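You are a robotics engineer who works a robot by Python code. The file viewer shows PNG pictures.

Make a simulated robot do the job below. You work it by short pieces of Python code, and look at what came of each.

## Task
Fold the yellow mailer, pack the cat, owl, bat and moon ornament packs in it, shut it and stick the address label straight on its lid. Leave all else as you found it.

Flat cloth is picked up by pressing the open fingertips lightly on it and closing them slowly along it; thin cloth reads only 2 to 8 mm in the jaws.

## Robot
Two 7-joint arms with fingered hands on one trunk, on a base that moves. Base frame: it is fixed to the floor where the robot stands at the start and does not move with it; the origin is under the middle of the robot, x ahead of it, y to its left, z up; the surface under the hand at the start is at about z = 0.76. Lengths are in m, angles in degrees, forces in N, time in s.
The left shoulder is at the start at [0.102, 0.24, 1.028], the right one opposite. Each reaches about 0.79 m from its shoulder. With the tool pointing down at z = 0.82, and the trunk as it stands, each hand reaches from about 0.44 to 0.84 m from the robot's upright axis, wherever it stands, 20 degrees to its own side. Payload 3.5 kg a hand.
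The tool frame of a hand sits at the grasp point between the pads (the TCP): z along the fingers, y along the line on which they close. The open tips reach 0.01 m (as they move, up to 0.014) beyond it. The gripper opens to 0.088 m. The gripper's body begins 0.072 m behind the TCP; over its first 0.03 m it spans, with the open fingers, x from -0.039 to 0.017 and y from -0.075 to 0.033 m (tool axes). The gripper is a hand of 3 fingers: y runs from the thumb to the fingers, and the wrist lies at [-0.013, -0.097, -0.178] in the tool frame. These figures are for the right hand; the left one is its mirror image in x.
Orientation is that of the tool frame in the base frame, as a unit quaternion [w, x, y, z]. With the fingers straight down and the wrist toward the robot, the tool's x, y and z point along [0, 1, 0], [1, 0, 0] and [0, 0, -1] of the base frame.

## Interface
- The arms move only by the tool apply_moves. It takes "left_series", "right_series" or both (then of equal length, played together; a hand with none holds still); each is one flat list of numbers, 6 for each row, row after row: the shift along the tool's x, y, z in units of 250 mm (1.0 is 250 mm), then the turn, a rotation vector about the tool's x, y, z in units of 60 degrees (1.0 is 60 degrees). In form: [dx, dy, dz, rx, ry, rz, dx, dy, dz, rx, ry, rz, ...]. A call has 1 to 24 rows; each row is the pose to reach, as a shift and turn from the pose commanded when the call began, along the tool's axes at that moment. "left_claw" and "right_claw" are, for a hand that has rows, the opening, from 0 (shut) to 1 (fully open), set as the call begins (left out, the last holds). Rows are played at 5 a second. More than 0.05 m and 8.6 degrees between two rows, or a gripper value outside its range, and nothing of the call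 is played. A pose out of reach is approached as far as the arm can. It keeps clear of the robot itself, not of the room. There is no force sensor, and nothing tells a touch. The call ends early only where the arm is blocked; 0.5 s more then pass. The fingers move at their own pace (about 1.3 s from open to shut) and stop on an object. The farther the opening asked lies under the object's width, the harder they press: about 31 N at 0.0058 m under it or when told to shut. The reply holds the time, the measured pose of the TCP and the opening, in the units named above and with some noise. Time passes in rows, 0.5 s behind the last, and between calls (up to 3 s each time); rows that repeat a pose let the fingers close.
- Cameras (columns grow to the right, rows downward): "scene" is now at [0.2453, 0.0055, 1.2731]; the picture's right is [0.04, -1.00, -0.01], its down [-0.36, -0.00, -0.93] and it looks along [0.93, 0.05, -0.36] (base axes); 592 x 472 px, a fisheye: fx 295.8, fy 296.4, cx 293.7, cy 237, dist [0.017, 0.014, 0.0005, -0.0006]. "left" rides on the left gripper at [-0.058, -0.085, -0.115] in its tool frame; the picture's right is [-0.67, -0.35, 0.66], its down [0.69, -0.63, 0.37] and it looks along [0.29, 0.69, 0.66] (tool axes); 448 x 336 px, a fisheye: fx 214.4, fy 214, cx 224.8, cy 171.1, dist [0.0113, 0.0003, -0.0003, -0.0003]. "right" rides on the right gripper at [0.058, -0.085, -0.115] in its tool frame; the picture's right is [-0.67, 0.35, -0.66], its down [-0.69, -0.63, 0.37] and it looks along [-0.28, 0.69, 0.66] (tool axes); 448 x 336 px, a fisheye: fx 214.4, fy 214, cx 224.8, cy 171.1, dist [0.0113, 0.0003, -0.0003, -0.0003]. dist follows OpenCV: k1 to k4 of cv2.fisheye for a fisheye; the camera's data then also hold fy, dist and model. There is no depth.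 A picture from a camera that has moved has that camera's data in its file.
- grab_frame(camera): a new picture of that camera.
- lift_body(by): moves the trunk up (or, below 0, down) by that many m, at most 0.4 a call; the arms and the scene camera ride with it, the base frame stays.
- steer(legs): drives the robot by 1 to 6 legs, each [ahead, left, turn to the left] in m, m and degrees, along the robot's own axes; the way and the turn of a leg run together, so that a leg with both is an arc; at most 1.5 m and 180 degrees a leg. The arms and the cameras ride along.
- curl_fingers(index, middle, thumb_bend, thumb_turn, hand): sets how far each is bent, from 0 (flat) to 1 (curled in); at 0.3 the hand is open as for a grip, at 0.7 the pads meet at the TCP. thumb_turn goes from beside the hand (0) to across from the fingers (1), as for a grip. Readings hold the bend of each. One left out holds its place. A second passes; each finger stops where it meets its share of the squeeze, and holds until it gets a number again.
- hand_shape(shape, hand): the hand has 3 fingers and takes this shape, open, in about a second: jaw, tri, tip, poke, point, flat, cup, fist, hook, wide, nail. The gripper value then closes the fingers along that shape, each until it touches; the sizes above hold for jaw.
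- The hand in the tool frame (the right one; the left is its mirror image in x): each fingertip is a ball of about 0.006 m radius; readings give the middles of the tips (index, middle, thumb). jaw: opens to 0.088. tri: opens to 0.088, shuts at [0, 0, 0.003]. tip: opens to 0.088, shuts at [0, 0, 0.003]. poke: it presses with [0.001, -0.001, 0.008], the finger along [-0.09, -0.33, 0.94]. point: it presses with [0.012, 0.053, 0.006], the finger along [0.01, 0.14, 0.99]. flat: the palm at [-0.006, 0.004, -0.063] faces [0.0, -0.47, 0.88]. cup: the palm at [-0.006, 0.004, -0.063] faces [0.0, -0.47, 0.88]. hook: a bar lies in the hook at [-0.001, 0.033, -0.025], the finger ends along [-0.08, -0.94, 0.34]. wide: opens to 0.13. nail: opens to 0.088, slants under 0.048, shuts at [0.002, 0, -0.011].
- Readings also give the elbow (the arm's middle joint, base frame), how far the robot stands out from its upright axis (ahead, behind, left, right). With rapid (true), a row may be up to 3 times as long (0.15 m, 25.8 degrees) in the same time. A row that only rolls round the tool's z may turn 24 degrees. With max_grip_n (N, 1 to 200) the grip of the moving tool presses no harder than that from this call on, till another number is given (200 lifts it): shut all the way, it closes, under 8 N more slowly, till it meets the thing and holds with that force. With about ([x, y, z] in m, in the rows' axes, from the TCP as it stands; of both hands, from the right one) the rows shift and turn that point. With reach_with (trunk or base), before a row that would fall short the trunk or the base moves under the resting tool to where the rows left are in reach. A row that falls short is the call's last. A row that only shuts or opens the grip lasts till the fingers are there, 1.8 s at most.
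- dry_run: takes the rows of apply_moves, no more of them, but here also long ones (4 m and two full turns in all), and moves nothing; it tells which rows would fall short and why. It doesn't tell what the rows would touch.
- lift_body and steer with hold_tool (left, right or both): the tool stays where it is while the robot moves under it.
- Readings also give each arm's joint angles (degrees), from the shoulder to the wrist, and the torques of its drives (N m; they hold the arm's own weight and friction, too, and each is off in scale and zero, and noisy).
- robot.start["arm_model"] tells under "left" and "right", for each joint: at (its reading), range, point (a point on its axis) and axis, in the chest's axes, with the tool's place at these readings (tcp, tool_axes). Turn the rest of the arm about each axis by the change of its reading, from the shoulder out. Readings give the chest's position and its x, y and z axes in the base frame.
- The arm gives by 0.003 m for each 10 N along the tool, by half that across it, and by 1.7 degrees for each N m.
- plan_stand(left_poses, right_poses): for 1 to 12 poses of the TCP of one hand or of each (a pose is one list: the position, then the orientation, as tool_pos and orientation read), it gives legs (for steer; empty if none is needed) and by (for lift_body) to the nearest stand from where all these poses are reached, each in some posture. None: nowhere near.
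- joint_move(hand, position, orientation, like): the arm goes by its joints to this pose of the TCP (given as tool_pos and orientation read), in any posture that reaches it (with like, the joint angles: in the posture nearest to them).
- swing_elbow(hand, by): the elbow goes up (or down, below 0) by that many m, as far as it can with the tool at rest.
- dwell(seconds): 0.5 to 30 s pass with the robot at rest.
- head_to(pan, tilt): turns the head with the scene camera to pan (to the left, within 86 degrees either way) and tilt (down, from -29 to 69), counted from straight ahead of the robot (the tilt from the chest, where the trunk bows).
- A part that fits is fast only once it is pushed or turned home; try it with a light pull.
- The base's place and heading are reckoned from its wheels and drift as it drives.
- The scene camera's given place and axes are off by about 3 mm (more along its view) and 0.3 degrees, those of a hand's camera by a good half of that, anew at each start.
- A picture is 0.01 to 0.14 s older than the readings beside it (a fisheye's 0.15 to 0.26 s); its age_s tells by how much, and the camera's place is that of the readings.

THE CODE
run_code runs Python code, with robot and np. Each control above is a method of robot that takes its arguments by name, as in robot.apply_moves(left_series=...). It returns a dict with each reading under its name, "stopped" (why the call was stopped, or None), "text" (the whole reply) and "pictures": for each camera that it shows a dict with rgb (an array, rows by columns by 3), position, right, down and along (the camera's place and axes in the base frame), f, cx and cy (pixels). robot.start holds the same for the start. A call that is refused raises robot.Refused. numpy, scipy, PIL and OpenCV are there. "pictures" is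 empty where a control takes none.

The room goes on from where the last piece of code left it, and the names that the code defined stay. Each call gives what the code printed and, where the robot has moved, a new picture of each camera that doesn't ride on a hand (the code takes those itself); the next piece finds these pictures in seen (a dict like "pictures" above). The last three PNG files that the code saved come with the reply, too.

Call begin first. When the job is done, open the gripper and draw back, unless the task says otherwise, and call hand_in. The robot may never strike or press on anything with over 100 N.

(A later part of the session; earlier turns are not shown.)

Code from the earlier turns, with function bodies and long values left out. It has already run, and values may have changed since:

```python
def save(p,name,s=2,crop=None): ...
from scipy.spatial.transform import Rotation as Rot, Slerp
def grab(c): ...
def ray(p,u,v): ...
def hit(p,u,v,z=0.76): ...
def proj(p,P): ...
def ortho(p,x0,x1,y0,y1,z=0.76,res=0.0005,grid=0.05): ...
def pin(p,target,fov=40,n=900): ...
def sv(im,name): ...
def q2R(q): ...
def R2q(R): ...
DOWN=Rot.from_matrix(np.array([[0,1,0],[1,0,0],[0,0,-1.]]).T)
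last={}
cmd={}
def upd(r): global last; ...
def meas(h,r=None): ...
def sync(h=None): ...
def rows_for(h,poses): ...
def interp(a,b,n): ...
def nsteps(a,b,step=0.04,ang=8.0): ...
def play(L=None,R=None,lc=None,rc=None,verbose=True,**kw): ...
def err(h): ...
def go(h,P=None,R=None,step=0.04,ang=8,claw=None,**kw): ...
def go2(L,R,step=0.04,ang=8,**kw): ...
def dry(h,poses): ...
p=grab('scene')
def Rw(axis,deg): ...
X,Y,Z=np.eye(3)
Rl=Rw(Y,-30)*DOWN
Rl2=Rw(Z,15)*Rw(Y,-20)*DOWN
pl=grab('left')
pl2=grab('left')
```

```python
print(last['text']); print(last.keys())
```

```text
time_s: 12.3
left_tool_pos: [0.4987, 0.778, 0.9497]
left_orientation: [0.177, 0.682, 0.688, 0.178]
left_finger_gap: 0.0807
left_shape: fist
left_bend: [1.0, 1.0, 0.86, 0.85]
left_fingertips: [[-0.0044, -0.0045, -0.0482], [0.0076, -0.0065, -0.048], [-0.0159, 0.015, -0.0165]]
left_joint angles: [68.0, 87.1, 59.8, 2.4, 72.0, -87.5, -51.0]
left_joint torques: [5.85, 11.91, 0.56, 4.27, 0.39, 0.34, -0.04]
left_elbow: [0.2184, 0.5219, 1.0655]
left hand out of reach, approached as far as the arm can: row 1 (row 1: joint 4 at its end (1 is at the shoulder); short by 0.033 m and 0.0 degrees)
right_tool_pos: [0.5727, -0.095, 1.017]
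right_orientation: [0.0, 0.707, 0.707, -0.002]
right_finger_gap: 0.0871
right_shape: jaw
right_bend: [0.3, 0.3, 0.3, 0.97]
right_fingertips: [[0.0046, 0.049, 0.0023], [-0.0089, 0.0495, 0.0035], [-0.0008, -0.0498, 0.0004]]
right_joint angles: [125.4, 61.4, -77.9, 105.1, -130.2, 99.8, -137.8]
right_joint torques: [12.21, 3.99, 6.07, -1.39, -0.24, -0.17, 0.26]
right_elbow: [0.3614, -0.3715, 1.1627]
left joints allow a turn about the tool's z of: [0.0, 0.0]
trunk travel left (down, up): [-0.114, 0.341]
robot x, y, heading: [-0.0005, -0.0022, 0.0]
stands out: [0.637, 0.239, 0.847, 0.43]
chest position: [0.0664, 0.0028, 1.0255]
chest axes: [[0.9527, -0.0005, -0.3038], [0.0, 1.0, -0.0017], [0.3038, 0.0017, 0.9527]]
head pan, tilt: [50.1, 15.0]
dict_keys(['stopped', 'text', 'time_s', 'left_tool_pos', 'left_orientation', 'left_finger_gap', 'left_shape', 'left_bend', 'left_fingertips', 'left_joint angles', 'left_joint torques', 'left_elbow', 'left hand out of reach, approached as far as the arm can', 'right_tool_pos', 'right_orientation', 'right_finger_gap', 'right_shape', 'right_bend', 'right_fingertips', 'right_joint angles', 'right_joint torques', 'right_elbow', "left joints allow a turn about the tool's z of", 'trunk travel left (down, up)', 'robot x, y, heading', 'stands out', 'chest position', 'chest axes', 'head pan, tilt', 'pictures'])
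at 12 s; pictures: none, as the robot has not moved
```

```python
STD=set('stopped text time_s pictures'.split())|{h+'_'+k for h in('left','right') for k in['tool_pos','orientation','finger_gap','shape','bend','fingertips','joint angles','joint torques','elbow']}|{'trunk travel left (down, up)','robot x, y, heading','stands out','chest position','chest axes','head pan, tilt'}
def extra(r): return {k:v for k,v in r.items() if k not in STD and 'joints allow a turn' not in k}
def play(L=None,R=None,lc=None,rc=None,verbose=True,**kw):
    n=len(L) if L is not None else len(R)
    if L is not None and R is not None: assert len(L)==len(R)
    for i in range(0,n,24):
        a=dict(kw)
        if L is not None:
            a['left_series']=rows_for('left',L[i:i+24])
            if lc is not None: a['left_claw']=lc
        if R is not None:
            a['right_series']=rows_for('right',R[i:i+24])
            if rc is not None: a['right_claw']=rc
        r=upd(robot.apply_moves(**a))
        for h,S in (('left',L),('right',R)):
            if S is not None: cmd[h]=(np.array(S[i:i+24][-1][0],float),S[i:i+24][-1][1])
        ex=extra(r)
        if ex: print('EXTRA',ex)
        if r['stopped'] or any('reach' in k for k in ex):
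            print('STOPPED',r['stopped'])
            for h,S in (('left',L),('right',R)):
                if S is not None: err(h); sync(h)
            return False
    if verbose:
        for h,S in (('left',L),('right',R)):
            if S is not None: err(h)
    return True
sync('left')
go('left',[0.45,0.55,1.12],DOWN)
upd(robot.hand_shape(shape='jaw',hand='left'))
go('left',[0.62,0.52,1.12],DOWN)
pl=grab('left'); save(pl,'a.png',2.5)
upd(robot.head_to(pan=25,tilt=20))
p=grab('scene'); save(p,'b.png',2.5)
```

```text
EXTRA {'left hand out of reach, approached as far as the arm can': 'row 1 (row 1: joint 4 at its end (1 is at the shoulder); short by 0.034 m and 3.0 degrees)'}
STOPPED None
left at [0.4983 0.7779 0.9513] err mm [  48.3  227.9 -168.7] ang [  0.  -29.    0.4] gap 0.0807
EXTRA {'left hand out of reach, approached as far as the arm can': 'row 1 (row 1: joint 4 at its end (1 is at the shoulder); short by 0.033 m and 3.0 degrees)'}
STOPPED None
left at [0.498  0.7757 0.9549] err mm [-122.   255.7 -165.1] ang [  0.2 -28.6   0.4] gap 0.0881
at 15 s; pictures: scene, a.png, b.png
```

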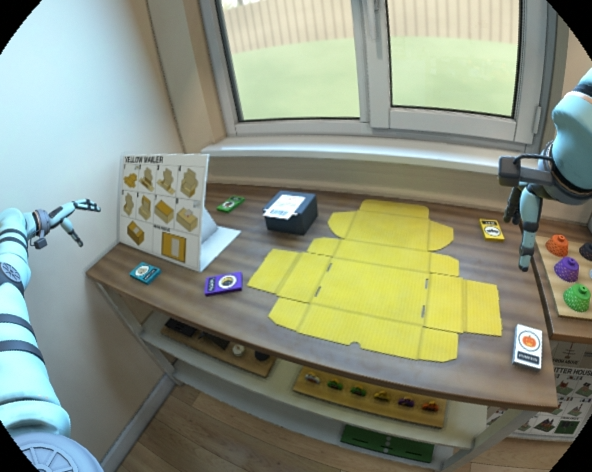

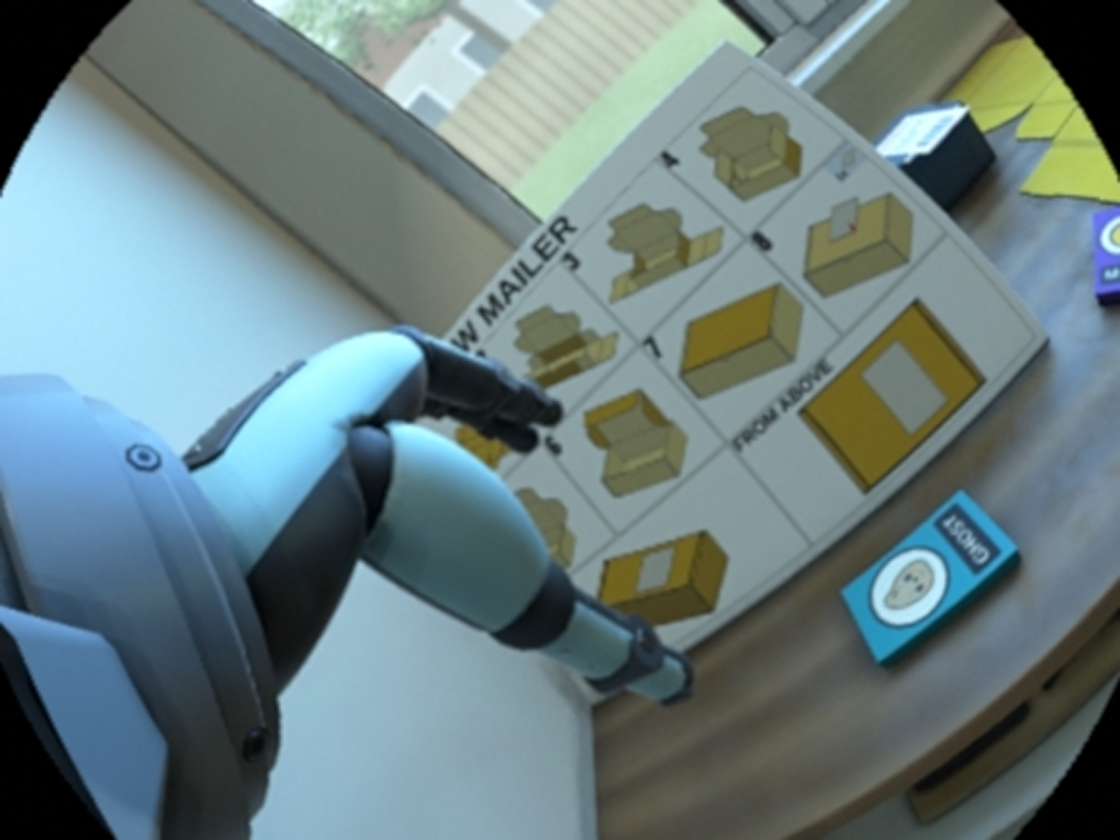

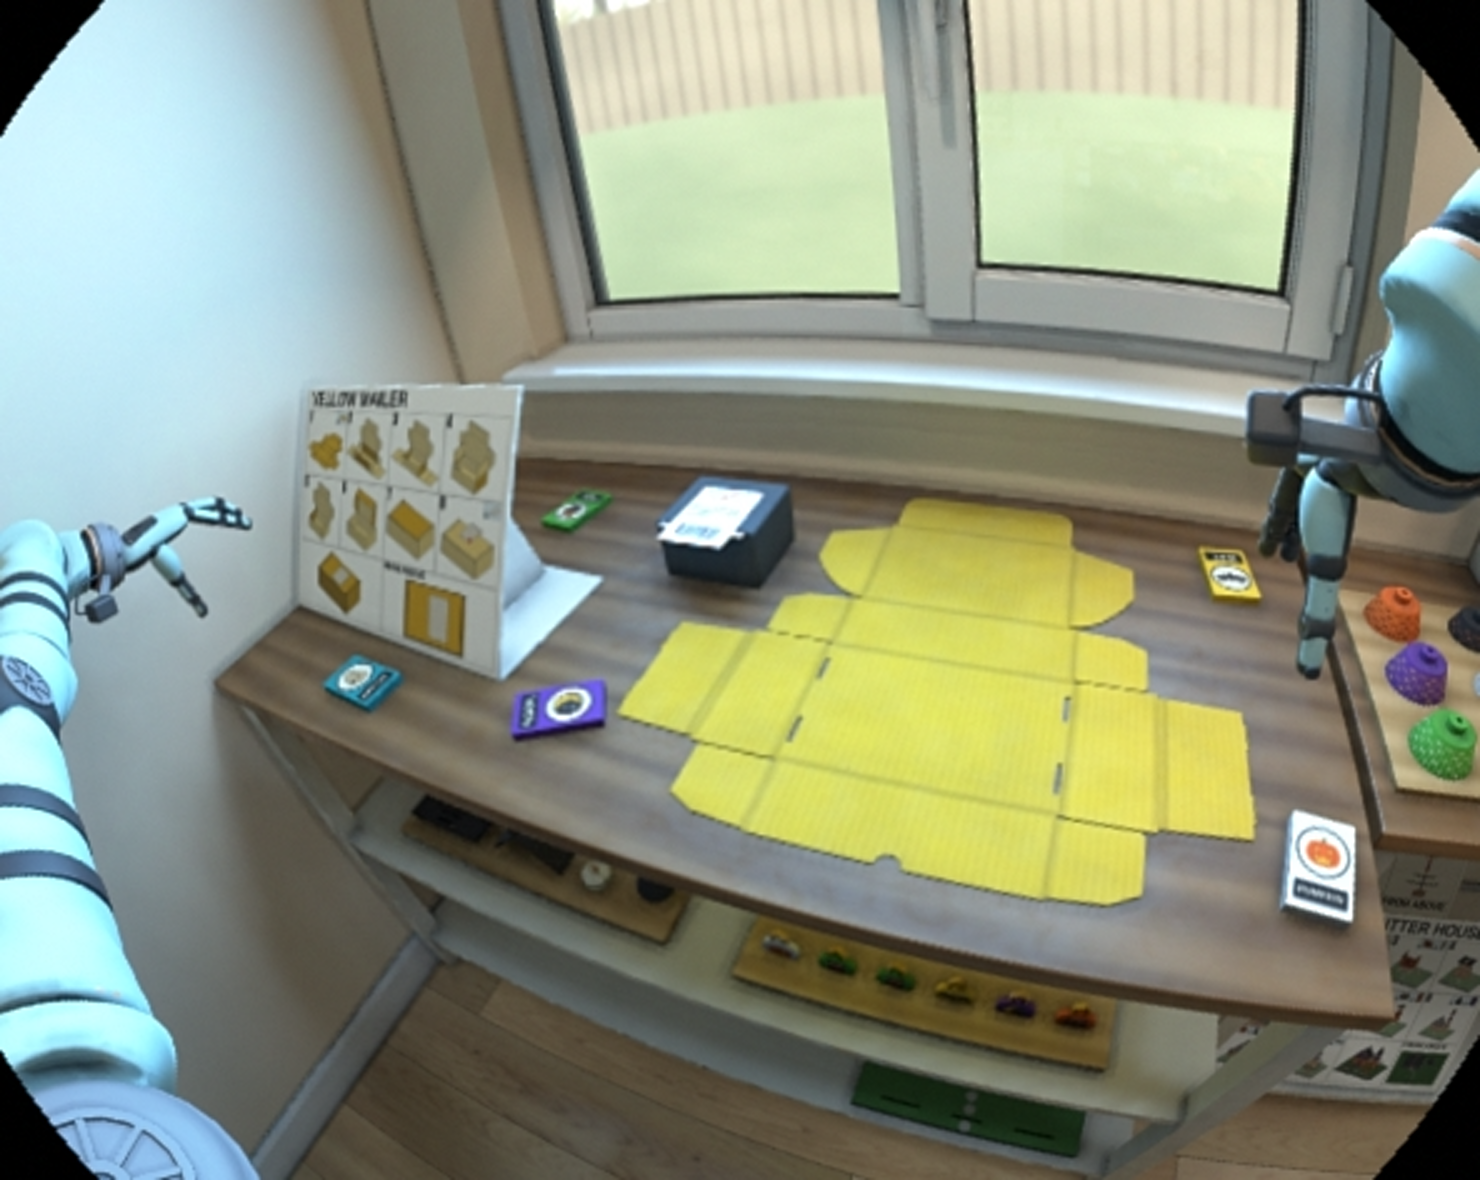

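```python
AM=robot.start['arm_model']
def chest(r=None):
    r=r or last
    return np.array(r['chest position']),np.array(r['chest axes']).T
def fk(h,q,ch=None,full=False):
    m=AM[h]; c,C=ch or chest()
    Rr=np.eye(3); t=np.zeros(3); pts=[];axs=[]
    for i in range(7):
        a=np.array(m['axis'][i]); a=a/np.linalg.norm(a); pt=np.array(m['point'][i])
        pts.append(c+C@(Rr@pt+t)); axs.append(C@Rr@a)
        Ri=Rot.from_rotvec(a*np.radians(q[i]-m['at'][i])).as_matrix()
        t=t+Rr@(pt-Ri@pt); Rr=Rr@Ri
    P=c+C@(Rr@np.array(m['tcp'])+t); Rt=C@Rr@np.array(m['tool_axes']).T
    if full: return P,Rot.from_matrix(Rt),np.array(pts),np.array(axs)
    return P,Rot.from_matrix(Rt)
for h in('left','right'):
    P,Rm,pts,axs=fk(h,last[h+'_joint angles'],full=True); print(P.round(4),last[h+'_tool_pos'],R2q(Rm),pts.round(3))
r=upd(robot.joint_move(hand='left',position=[0.44,0.5,1.1],orientation=R2q(DOWN),like=[25.5,100.6,29.3,100.0,127.7,-106.6,77.6]))
print(r['text']); sync('left')
```

```text
[0.498  0.7758 0.9583] [0.4981, 0.7759, 0.9547] [0.174434612386096, 0.6825183303789326, 0.6870286723503453, 0.17813730116679247] [[0.1   0.175 1.015]
 [0.122 0.238 1.021]
 [0.154 0.323 1.028]
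 [0.219 0.521 1.071]
 [0.26  0.605 1.051]
 [0.327 0.787 1.067]
 [0.377 0.787 1.045]]
[ 0.5707 -0.0935  1.0216] [0.5726, -0.0951, 1.0171] [0.0012108357779661533, 0.7062963258646321, 0.7079152579091353, -0.00014685462999429244] [[ 0.1   -0.171  1.015]
 [ 0.125 -0.229  1.039]
 [ 0.192 -0.278  1.075]
 [ 0.362 -0.369  1.165]
 [ 0.414 -0.291  1.184]
 [ 0.474 -0.106  1.199]
 [ 0.507 -0.106  1.155]]
time_s: 17.9
left_tool_pos: [0.44, 0.4979, 1.1001]
left_orientation: [-0.001, 0.709, 0.705, 0.0]
left_finger_gap: 0.0881
left_shape: jaw
left_bend: [0.3, 0.3, 0.3, 0.97]
left_fingertips: [[-0.0051, 0.049, 0.0024], [0.0093, 0.05, 0.0042], [0.001, -0.0498, 0.0009]]
left_joint angles: [12.4, 96.8, 51.8, 93.5, 135.8, -123.4, 53.6]
left_joint torques: [3.79, 11.27, 4.63, -0.51, -0.09, 0.21, 0.01]
left_elbow: [0.1427, 0.5342, 1.0718]
right_tool_pos: [0.5725, -0.0948, 1.0172]
right_orientation: [0.0, 0.707, 0.707, -0.001]
right_finger_gap: 0.0871
right_shape: jaw
right_bend: [0.3, 0.3, 0.3, 0.97]
right_fingertips: [[0.0046, 0.049, 0.0023], [-0.0089, 0.0495, 0.0035], [-0.0008, -0.0498, 0.0004]]
right_joint angles: [124.2, 61.0, -77.9, 105.0, -130.7, 99.3, -137.4]
right_joint torques: [11.31, 3.61, 6.09, -1.73, -0.23, -0.25, 0.22]
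right_elbow: [0.361, -0.3681, 1.1678]
trunk travel left (down, up): [-0.114, 0.341]
robot x, y, heading: [-0.0005, -0.0022, 0.0]
stands out: [0.637, 0.239, 0.603, 0.43]
chest position: [0.0611, 0.0008, 1.031]
chest axes: [[0.9552, -0.0004, -0.2958], [0.0, 1.0, -0.0014], [0.2958, 0.0013, 0.9552]]
head pan, tilt: [24.9, 20.0]
at 18 s; pictures: scene
```

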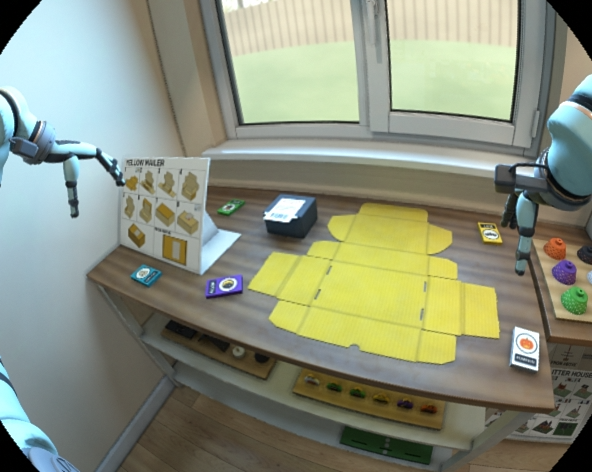

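```python
go('left',[0.48,0.45,1.16],DOWN)
go('left',[0.70,0.45,1.16],Rw(Z,35)*DOWN)
pl=grab('left'); save(pl,'a.png',2.5)
sv(ortho(pl,0.6,1.15,0.25,1.0,res=0.0007),'b.png')
print(last['left_joint angles'])
```

```text
left at [0.4813 0.4516 1.1601] err mm [1.3 1.6 0.1] ang [-0.1  0.1  0.3] gap 0.0881
EXTRA {'left hand out of reach, approached as far as the arm can': 'row 4 (row 4: joint 2 at its end (1 is at the shoulder); short by 0.006 m and 1.0 degrees)'}
STOPPED None
left at [0.6214 0.4519 1.1605] err mm [-78.6   1.9   0.5] ang [ -0.2   0.2 -12.6] gap 0.0881
[-31.3, 146.0, 62.0, 42.0, 136.2, -95.7, 48.8]
at 21 s; pictures: scene, a.png, b.png
```

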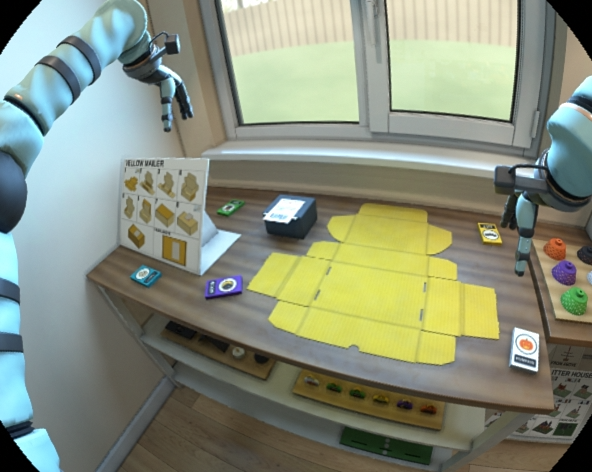

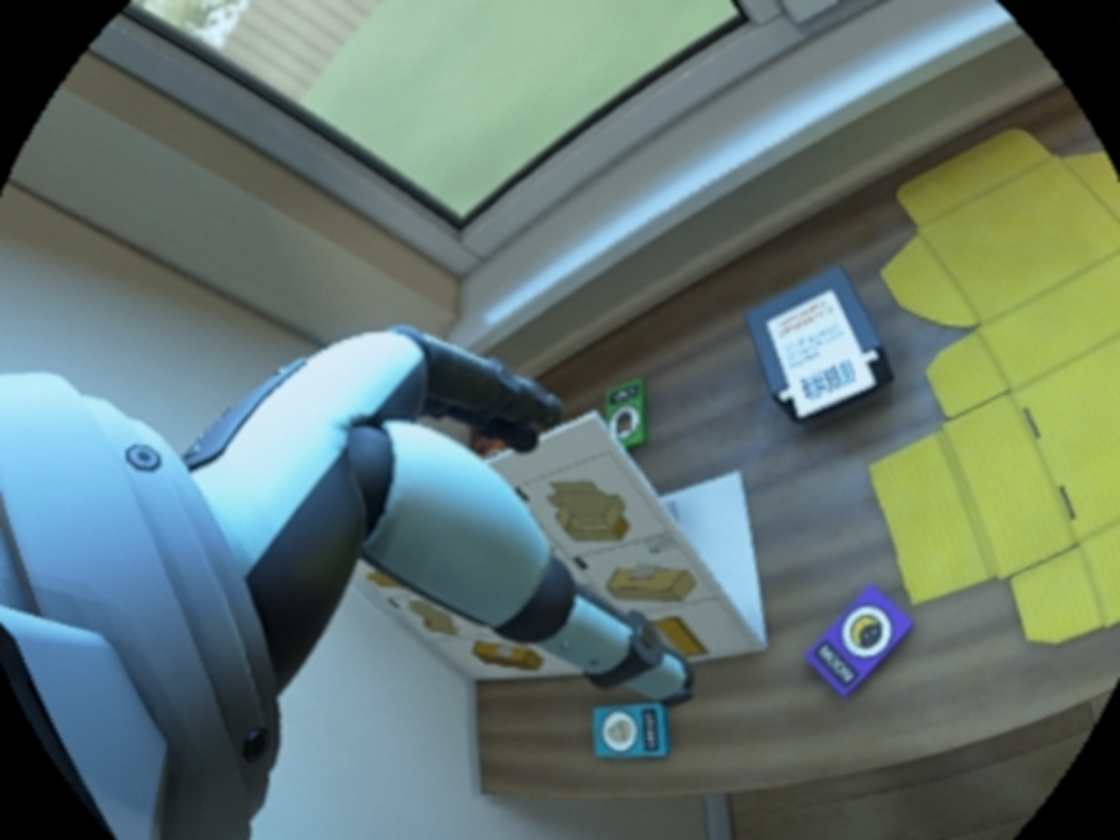

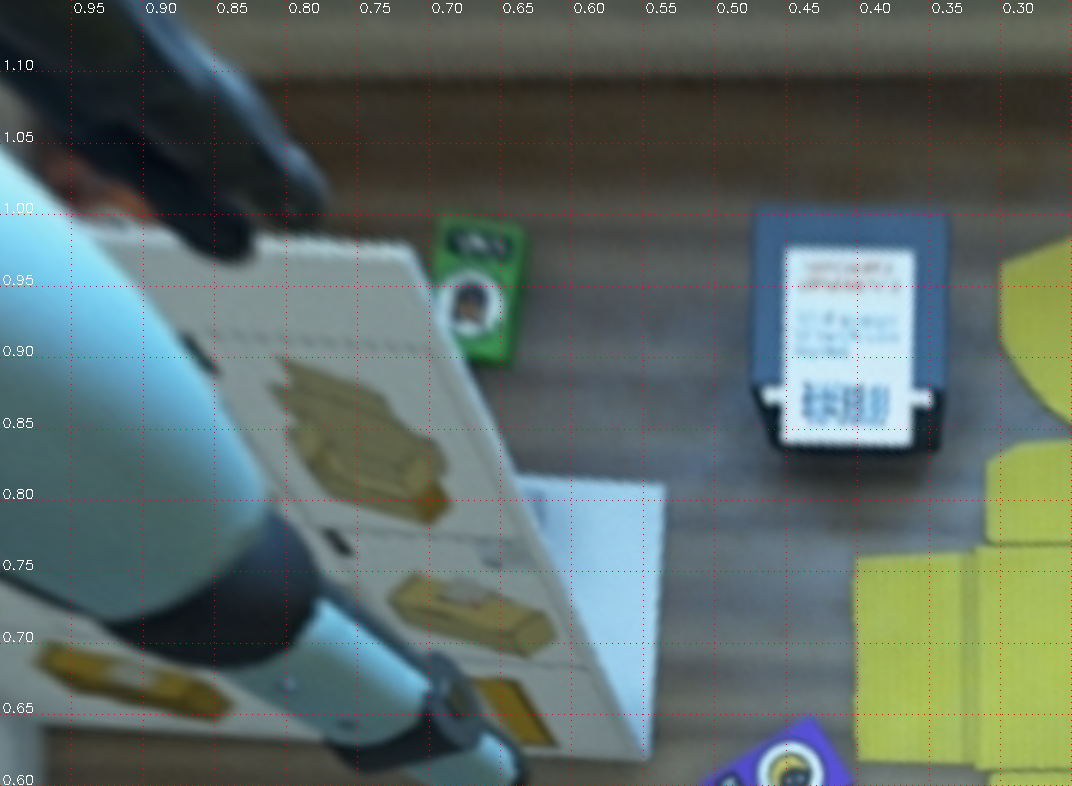

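```python
print(hit(pl,490/2.5,445/2.5,0.772))
go('left',[0.50,0.30,1.02],DOWN)
print(last['left_joint angles'],last['left_elbow'])
upd(robot.head_to(pan=0,tilt=65))
p=grab('scene'); save(p,'a.png',2)
pl=grab('left'); save(pl,'b.png',2)
```

```text
[1.00222008 0.91337657 0.772     ]
left at [0.5005 0.3017 1.0191] err mm [ 0.5  1.7 -0.9] ang [-0.1 -0.1  0.5] gap 0.0881
[-22.1, 118.9, 61.5, 115.6, 116.5, -81.0, 72.3] [0.1787, 0.4938, 1.1643]
at 25 s; pictures: scene, a.png, b.png
```

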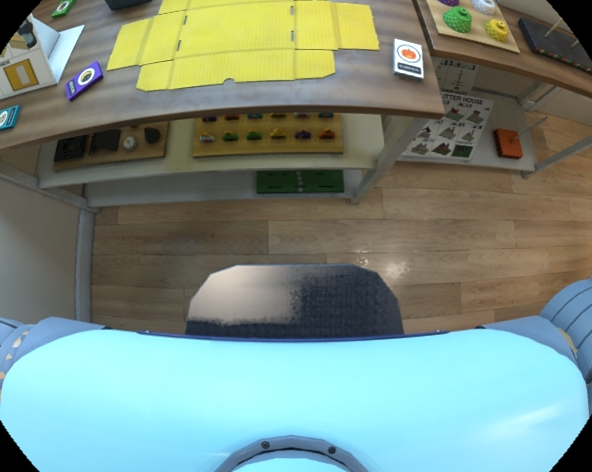

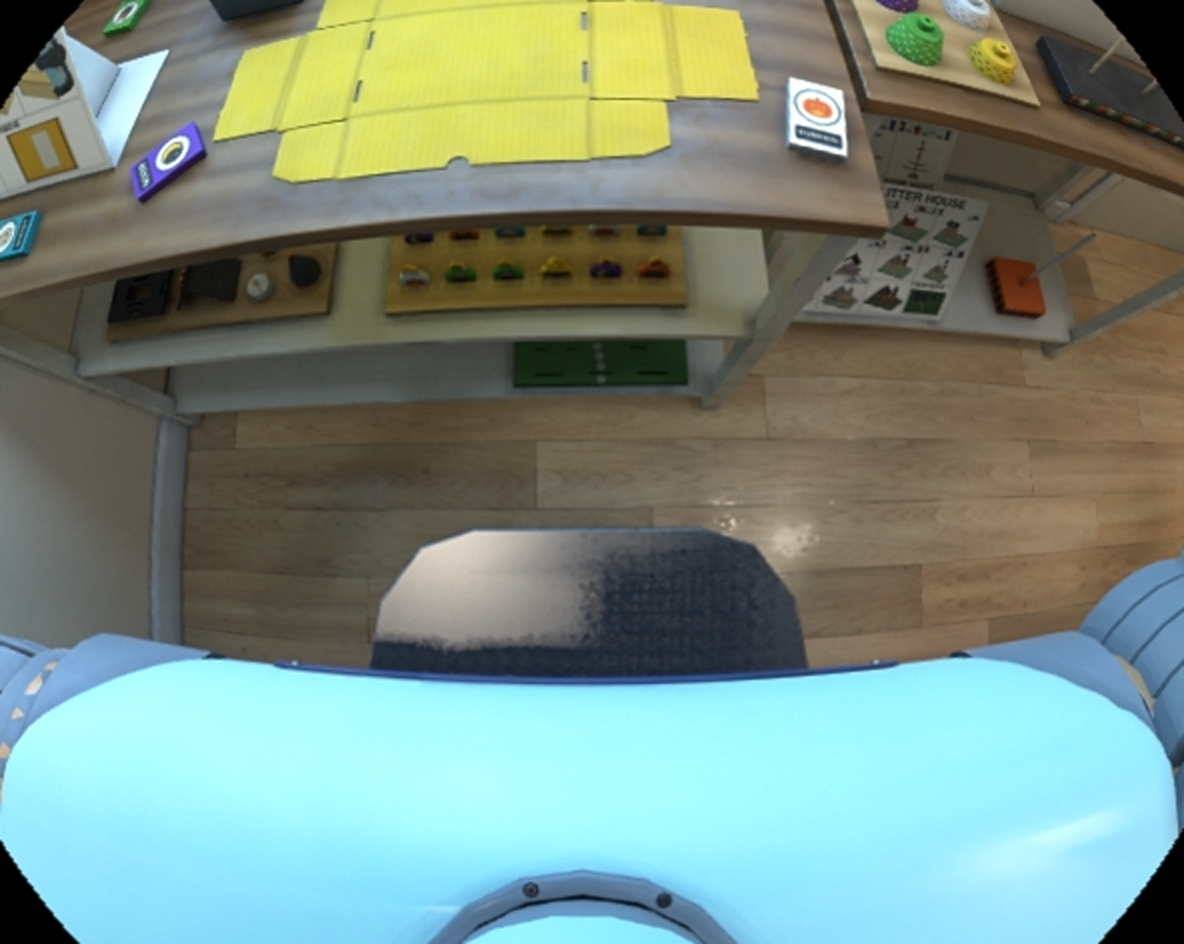

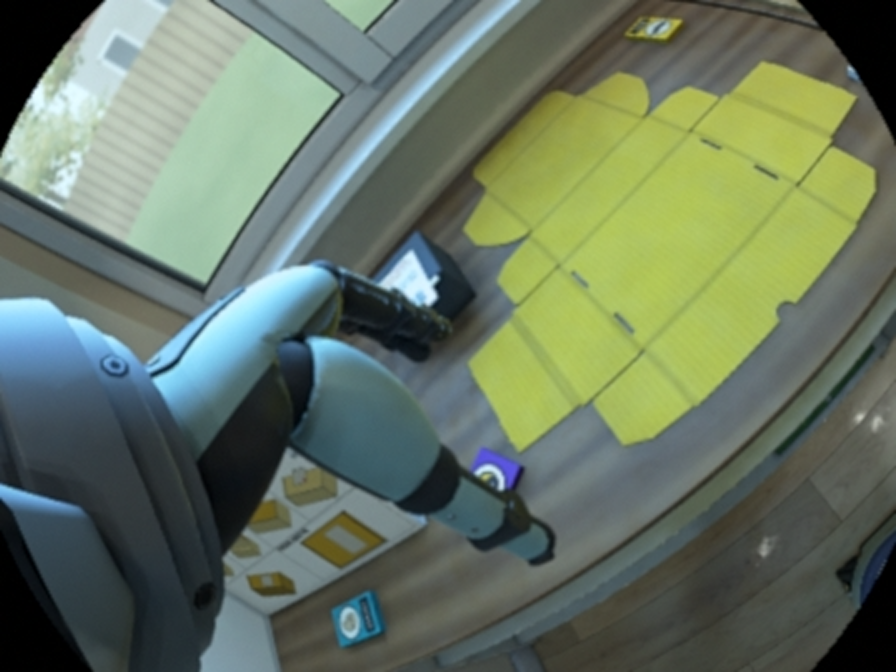

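```python
r=upd(robot.steer(legs=[[0.10,0.117,0]])); sync(); print(extra(r),r['robot x, y, heading'],r['stopped'])
go2(([0.60,0.36,0.95],DOWN),([0.60,-0.13,0.95],DOWN))
upd(robot.head_to(pan=0,tilt=35))
p=grab('scene'); pl=grab('left'); pr=grab('right')
sv(ortho(p,0.45,1.12,-0.25,0.5,res=0.0006),'a.png')
sv(ortho(pl,0.45,1.12,-0.25,0.5,res=0.0006),'b.png')
sv(ortho(pr,0.45,1.12,-0.25,0.5,res=0.0006),'c.png')
print(last['text'])
```

```text
{} [0.0946, 0.1241, -0.1] None
left at [0.5988 0.3617 0.9508] err mm [-1.2  1.7  0.8] ang [-0.1 -0.1 -0.1] gap 0.0881
right at [ 0.5977 -0.1292  0.9521] err mm [-2.3  0.8  2.1] ang [-0.1  0.1  0. ] gap 0.0871
time_s: 30.1
left_tool_pos: [0.5989, 0.3619, 0.9508]
left_orientation: [0.001, 0.708, 0.707, 0.0]
left_finger_gap: 0.0881
left_shape: jaw
left_bend: [0.3, 0.3, 0.3, 0.97]
left_fingertips: [[-0.0051, 0.049, 0.0024], [0.0093, 0.05, 0.0042], [0.001, -0.0498, 0.0009]]
left_joint angles: [-27.3, 129.1, 56.4, 123.4, 101.7, -68.1, 87.2]
left_joint torques: [7.18, 2.42, 5.03, -2.93, -0.36, 0.09, -0.03]
left_elbow: [0.3132, 0.5835, 1.1838]
right_tool_pos: [0.5979, -0.129, 0.952]
right_orientation: [0.0, 0.707, 0.707, -0.001]
right_finger_gap: 0.0871
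right_shape: jaw
right_bend: [0.3, 0.3, 0.3, 0.97]
right_fingertips: [[0.0046, 0.049, 0.0023], [-0.0089, 0.0495, 0.0035], [-0.0008, -0.0498, 0.0004]]
right_joint angles: [109.4, 95.5, -75.7, 131.3, -127.5, 84.4, -138.0]
right_joint torques: [7.48, 2.86, 5.7, -1.34, -0.17, -0.15, 0.23]
right_elbow: [0.331, -0.3796, 1.1348]
trunk travel left (down, up): [-0.119, 0.335]
robot x, y, heading: [0.0945, 0.124, -0.1]
stands out: [0.565, 0.253, 0.54, 0.568]
chest position: [0.1583, 0.1234, 1.032]
chest axes: [[0.9558, -0.0004, -0.294], [0.0004, 1.0, 0.0001], [0.294, -0.0002, 0.9558]]
head pan, tilt: [-0.1, 35.1]
at 30 s; pictures: scene, a.png, b.png, c.png
```

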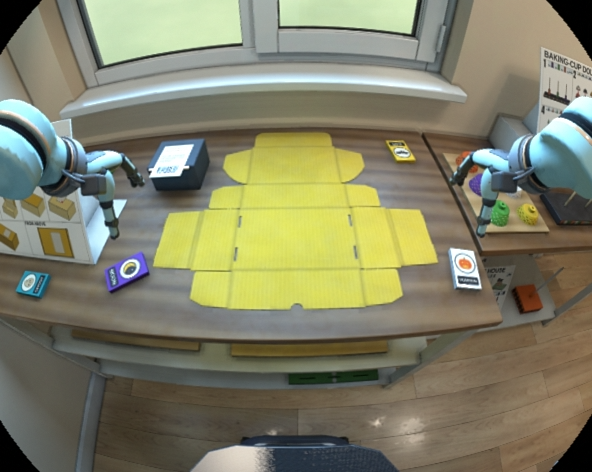

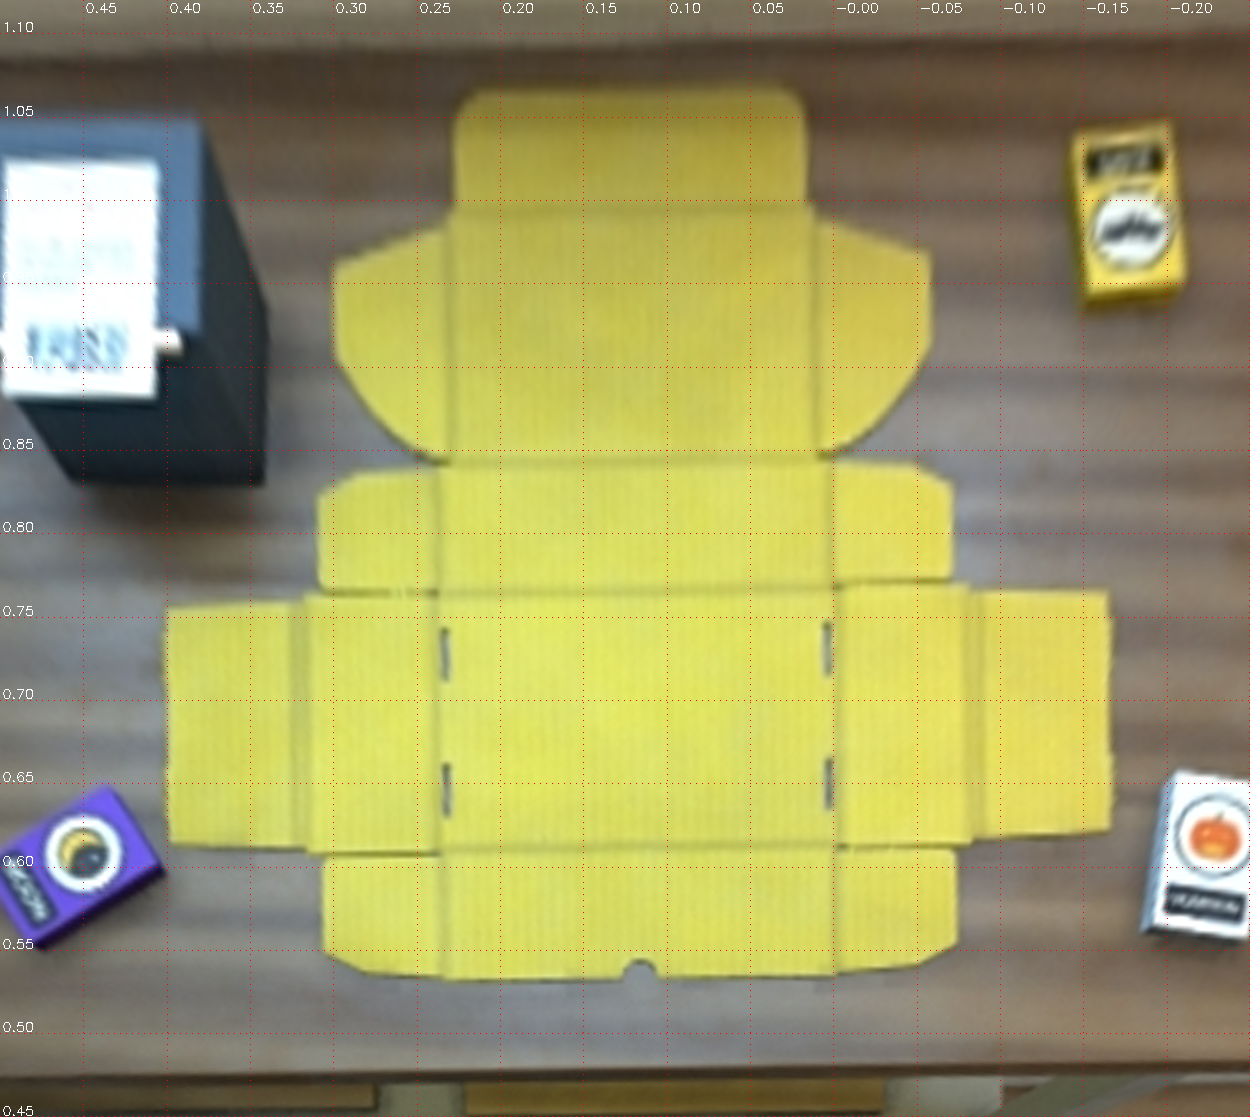

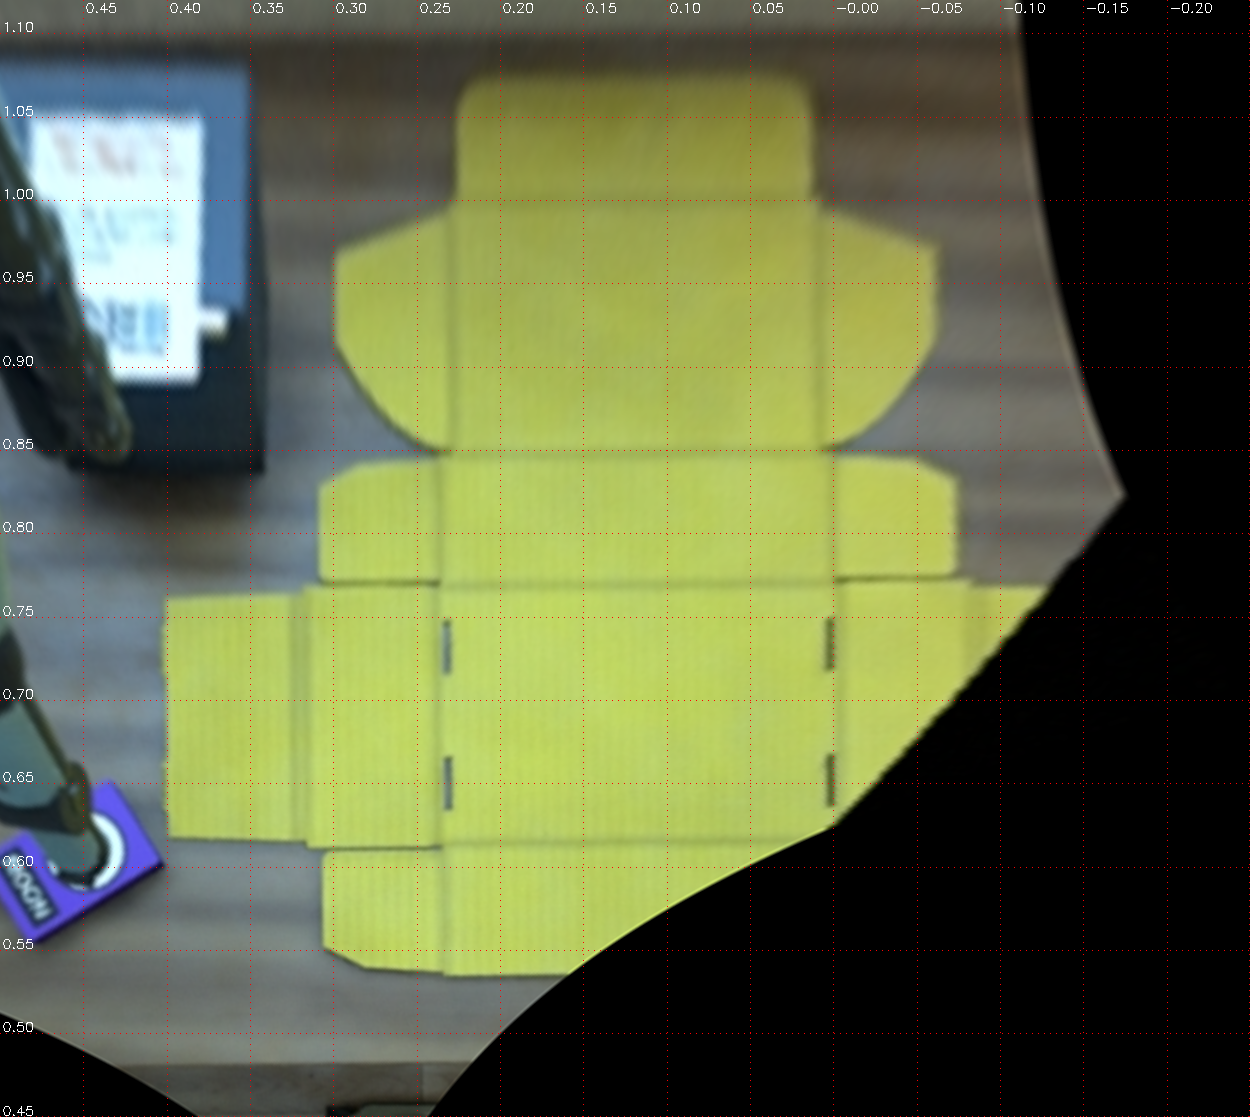

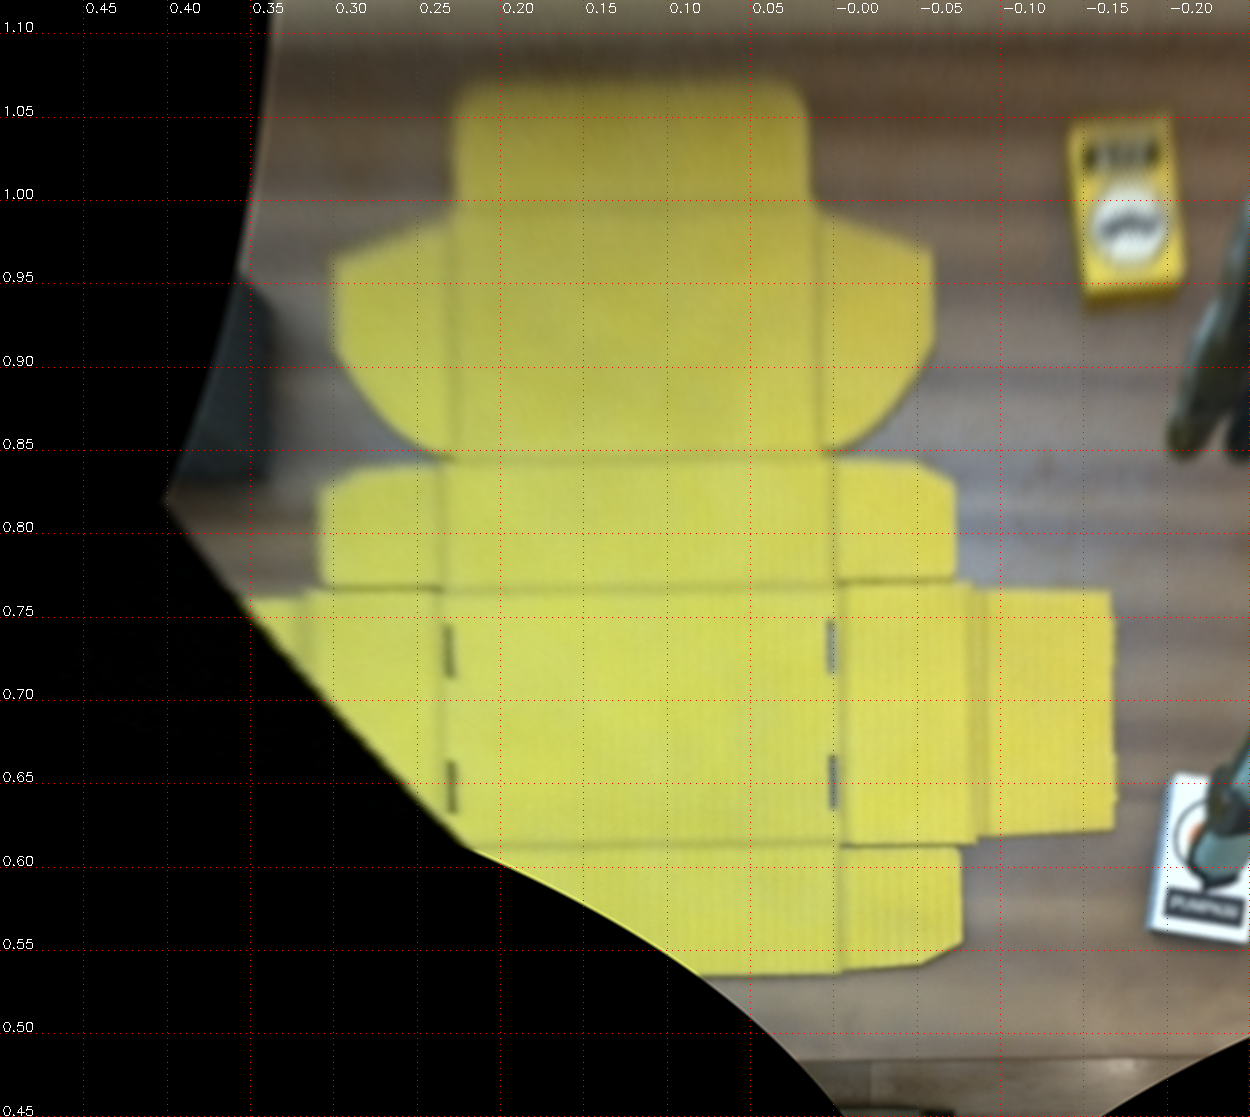

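```python
Rr=Rw(Z,35)*Rw(Y,-35)*DOWN
upd(robot.hand_shape(shape='fist',hand='right'))
tg=(np.array([0.57,-0.10,0.80]),Rr)
print(dry('right',interp(cmd['right'],tg,6))['text'])
```

```text
every row is in reach
right fingertips at the last pose, as now bent (base frame): [[0.541, -0.114, 0.839], [0.548, -0.123, 0.836], [0.562, -0.083, 0.826]]
at 32 s; pictures: scene
```

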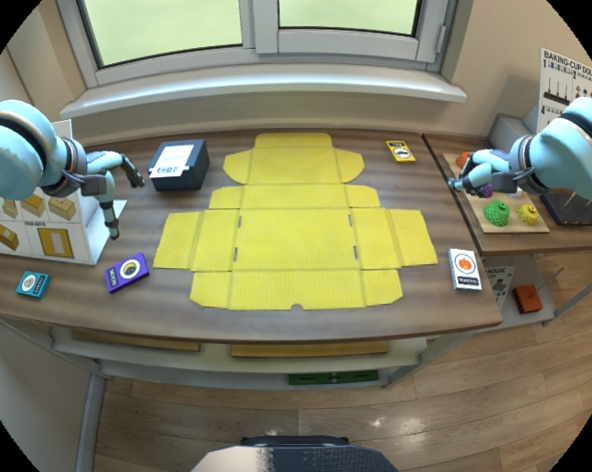

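```python
go('right',[0.60,-0.10,0.80],Rr)
pr=grab('right'); save(pr,'a.png',3); print(pr['position'],last['right_joint angles'])
```

```text
right at [ 0.597  -0.1018  0.8015] err mm [-3.  -1.8  1.5] ang [ 0.   0.2 -0. ] gap 0.0002
[ 0.4525 -0.1319  0.8466] [12.5, 72.7, -13.7, 130.0, -153.9, 21.8, -150.9]
at 34 s; pictures: scene, a.png
```

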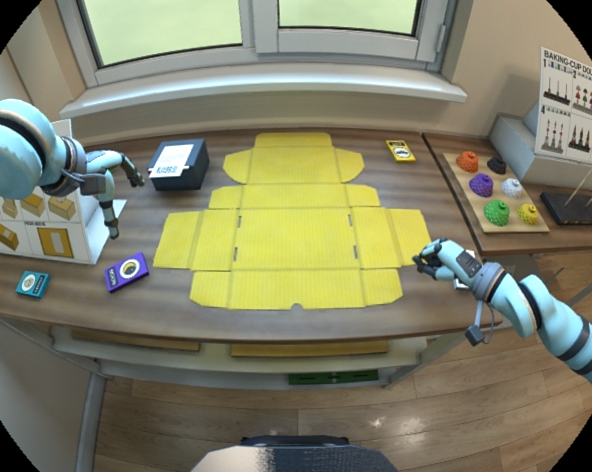

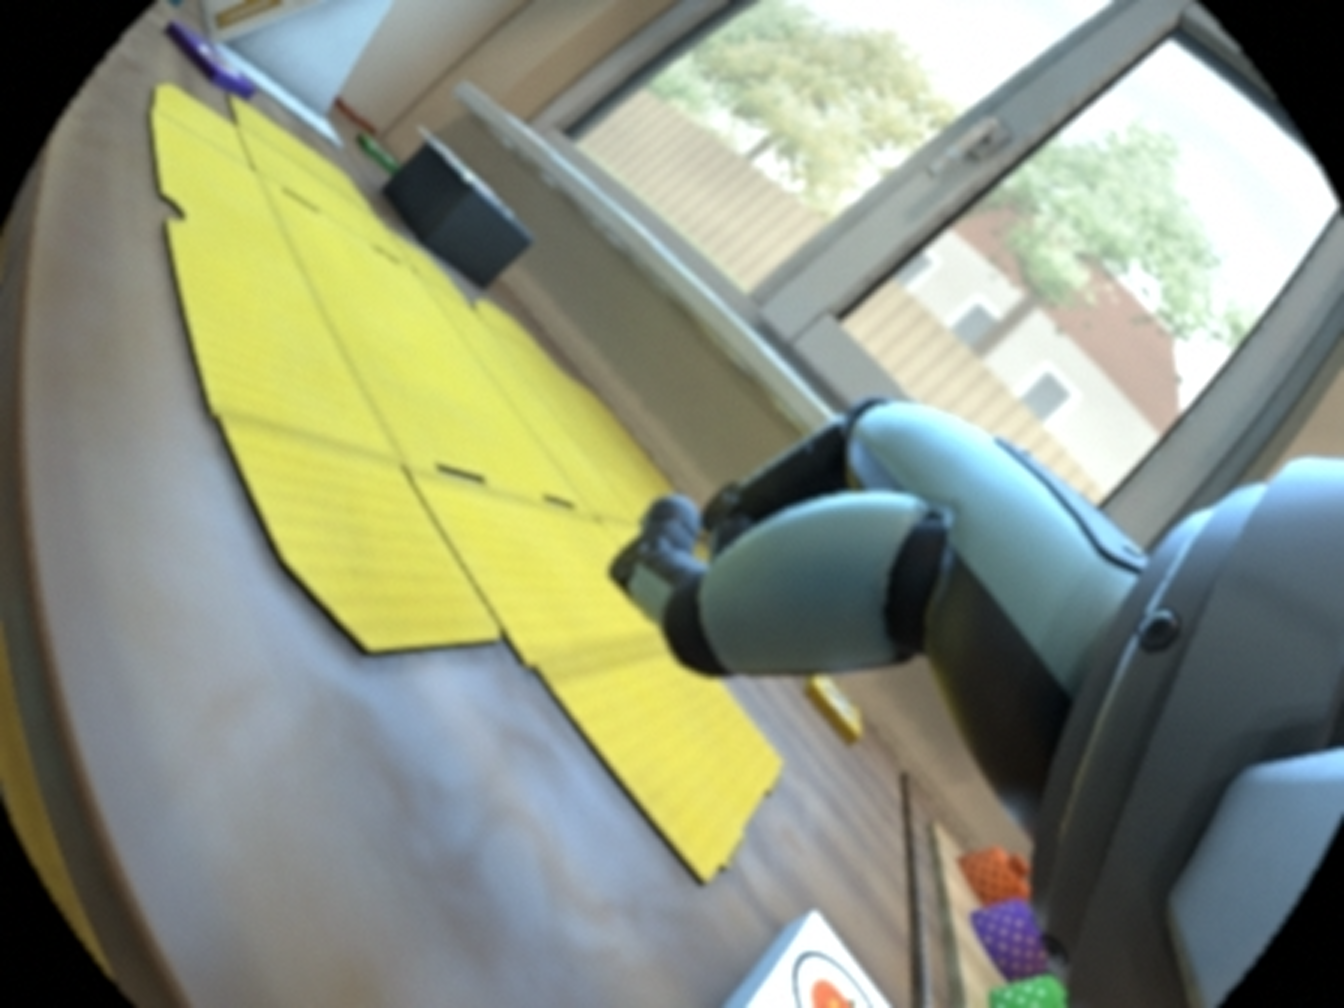

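```python
go('right',[0.62,0.10,0.93],DOWN)
upd(robot.hand_shape(shape='nail',hand='right')); print(last['right_fingertips'],last['right_bend'],last['right_finger_gap'])
go('left',[0.62,0.27,0.86],Rw(Z,-50)*Rw(Y,-20)*DOWN)
ims=[]
for c in (1,0.5,0.25,0.0):
    go('right',claw=c,verbose=False); print(c,last['right_fingertips'],last['right_bend'],last['right_finger_gap'])
    pl=grab('left'); ims.append(pin(pl,[0.62,0.10,0.96],60,600))
sv(np.vstack([np.hstack(ims[:2]),np.hstack(ims[2:])]),'a.png'); save(pl,'b.png',2)
```

```text
EXTRA {'right hand out of reach, approached as far as the arm can': 'row 2 (row 2: joint 5 at its end (1 is at the shoulder); short by 0.016 m and 3.0 degrees)'}
STOPPED None
right at [ 0.6003 -0.0567  0.8334] err mm [ -19.7 -156.7  -96.6] ang [  8.2 -26.5  26.4] gap 0.0002
[[0.0006, 0.0449, 0.0029], [-0.0074, -0.0041, -0.0403], [0.0019, -0.047, 0.0027]] [0.33, 0.93, 0.33, 0.99] 0.0808
left at [0.6215 0.2683 0.8595] err mm [ 1.5 -1.7 -0.5] ang [ 0.   0.  -0.2] gap 0.0881
1 [[-0.0003, 0.049, 0.0022], [-0.0085, -0.003, -0.0389], [-0.0004, -0.0496, 0.0018]] [0.3, 0.93, 0.33, 0.97] 0.0881
0.5 [[0.001, 0.0249, -0.0099], [-0.0085, -0.003, -0.0389], [0.0001, -0.026, -0.0107]] [0.61, 0.94, 0.37, 1.0] 0.0394
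0.25 [[0.002, 0.0159, -0.0096], [-0.0065, -0.0023, -0.0384], [0.0008, -0.0179, -0.0113]] [0.71, 0.93, 0.5, 1.0] 0.0214
0.0 [[0.0021, 0.0036, -0.0106], [-0.0079, -0.0033, -0.0391], [0.0017, -0.0057, -0.0114]] [0.76, 0.93, 0.55, 1.0] 0.0003
at 44 s; pictures: scene, a.png, b.png
```

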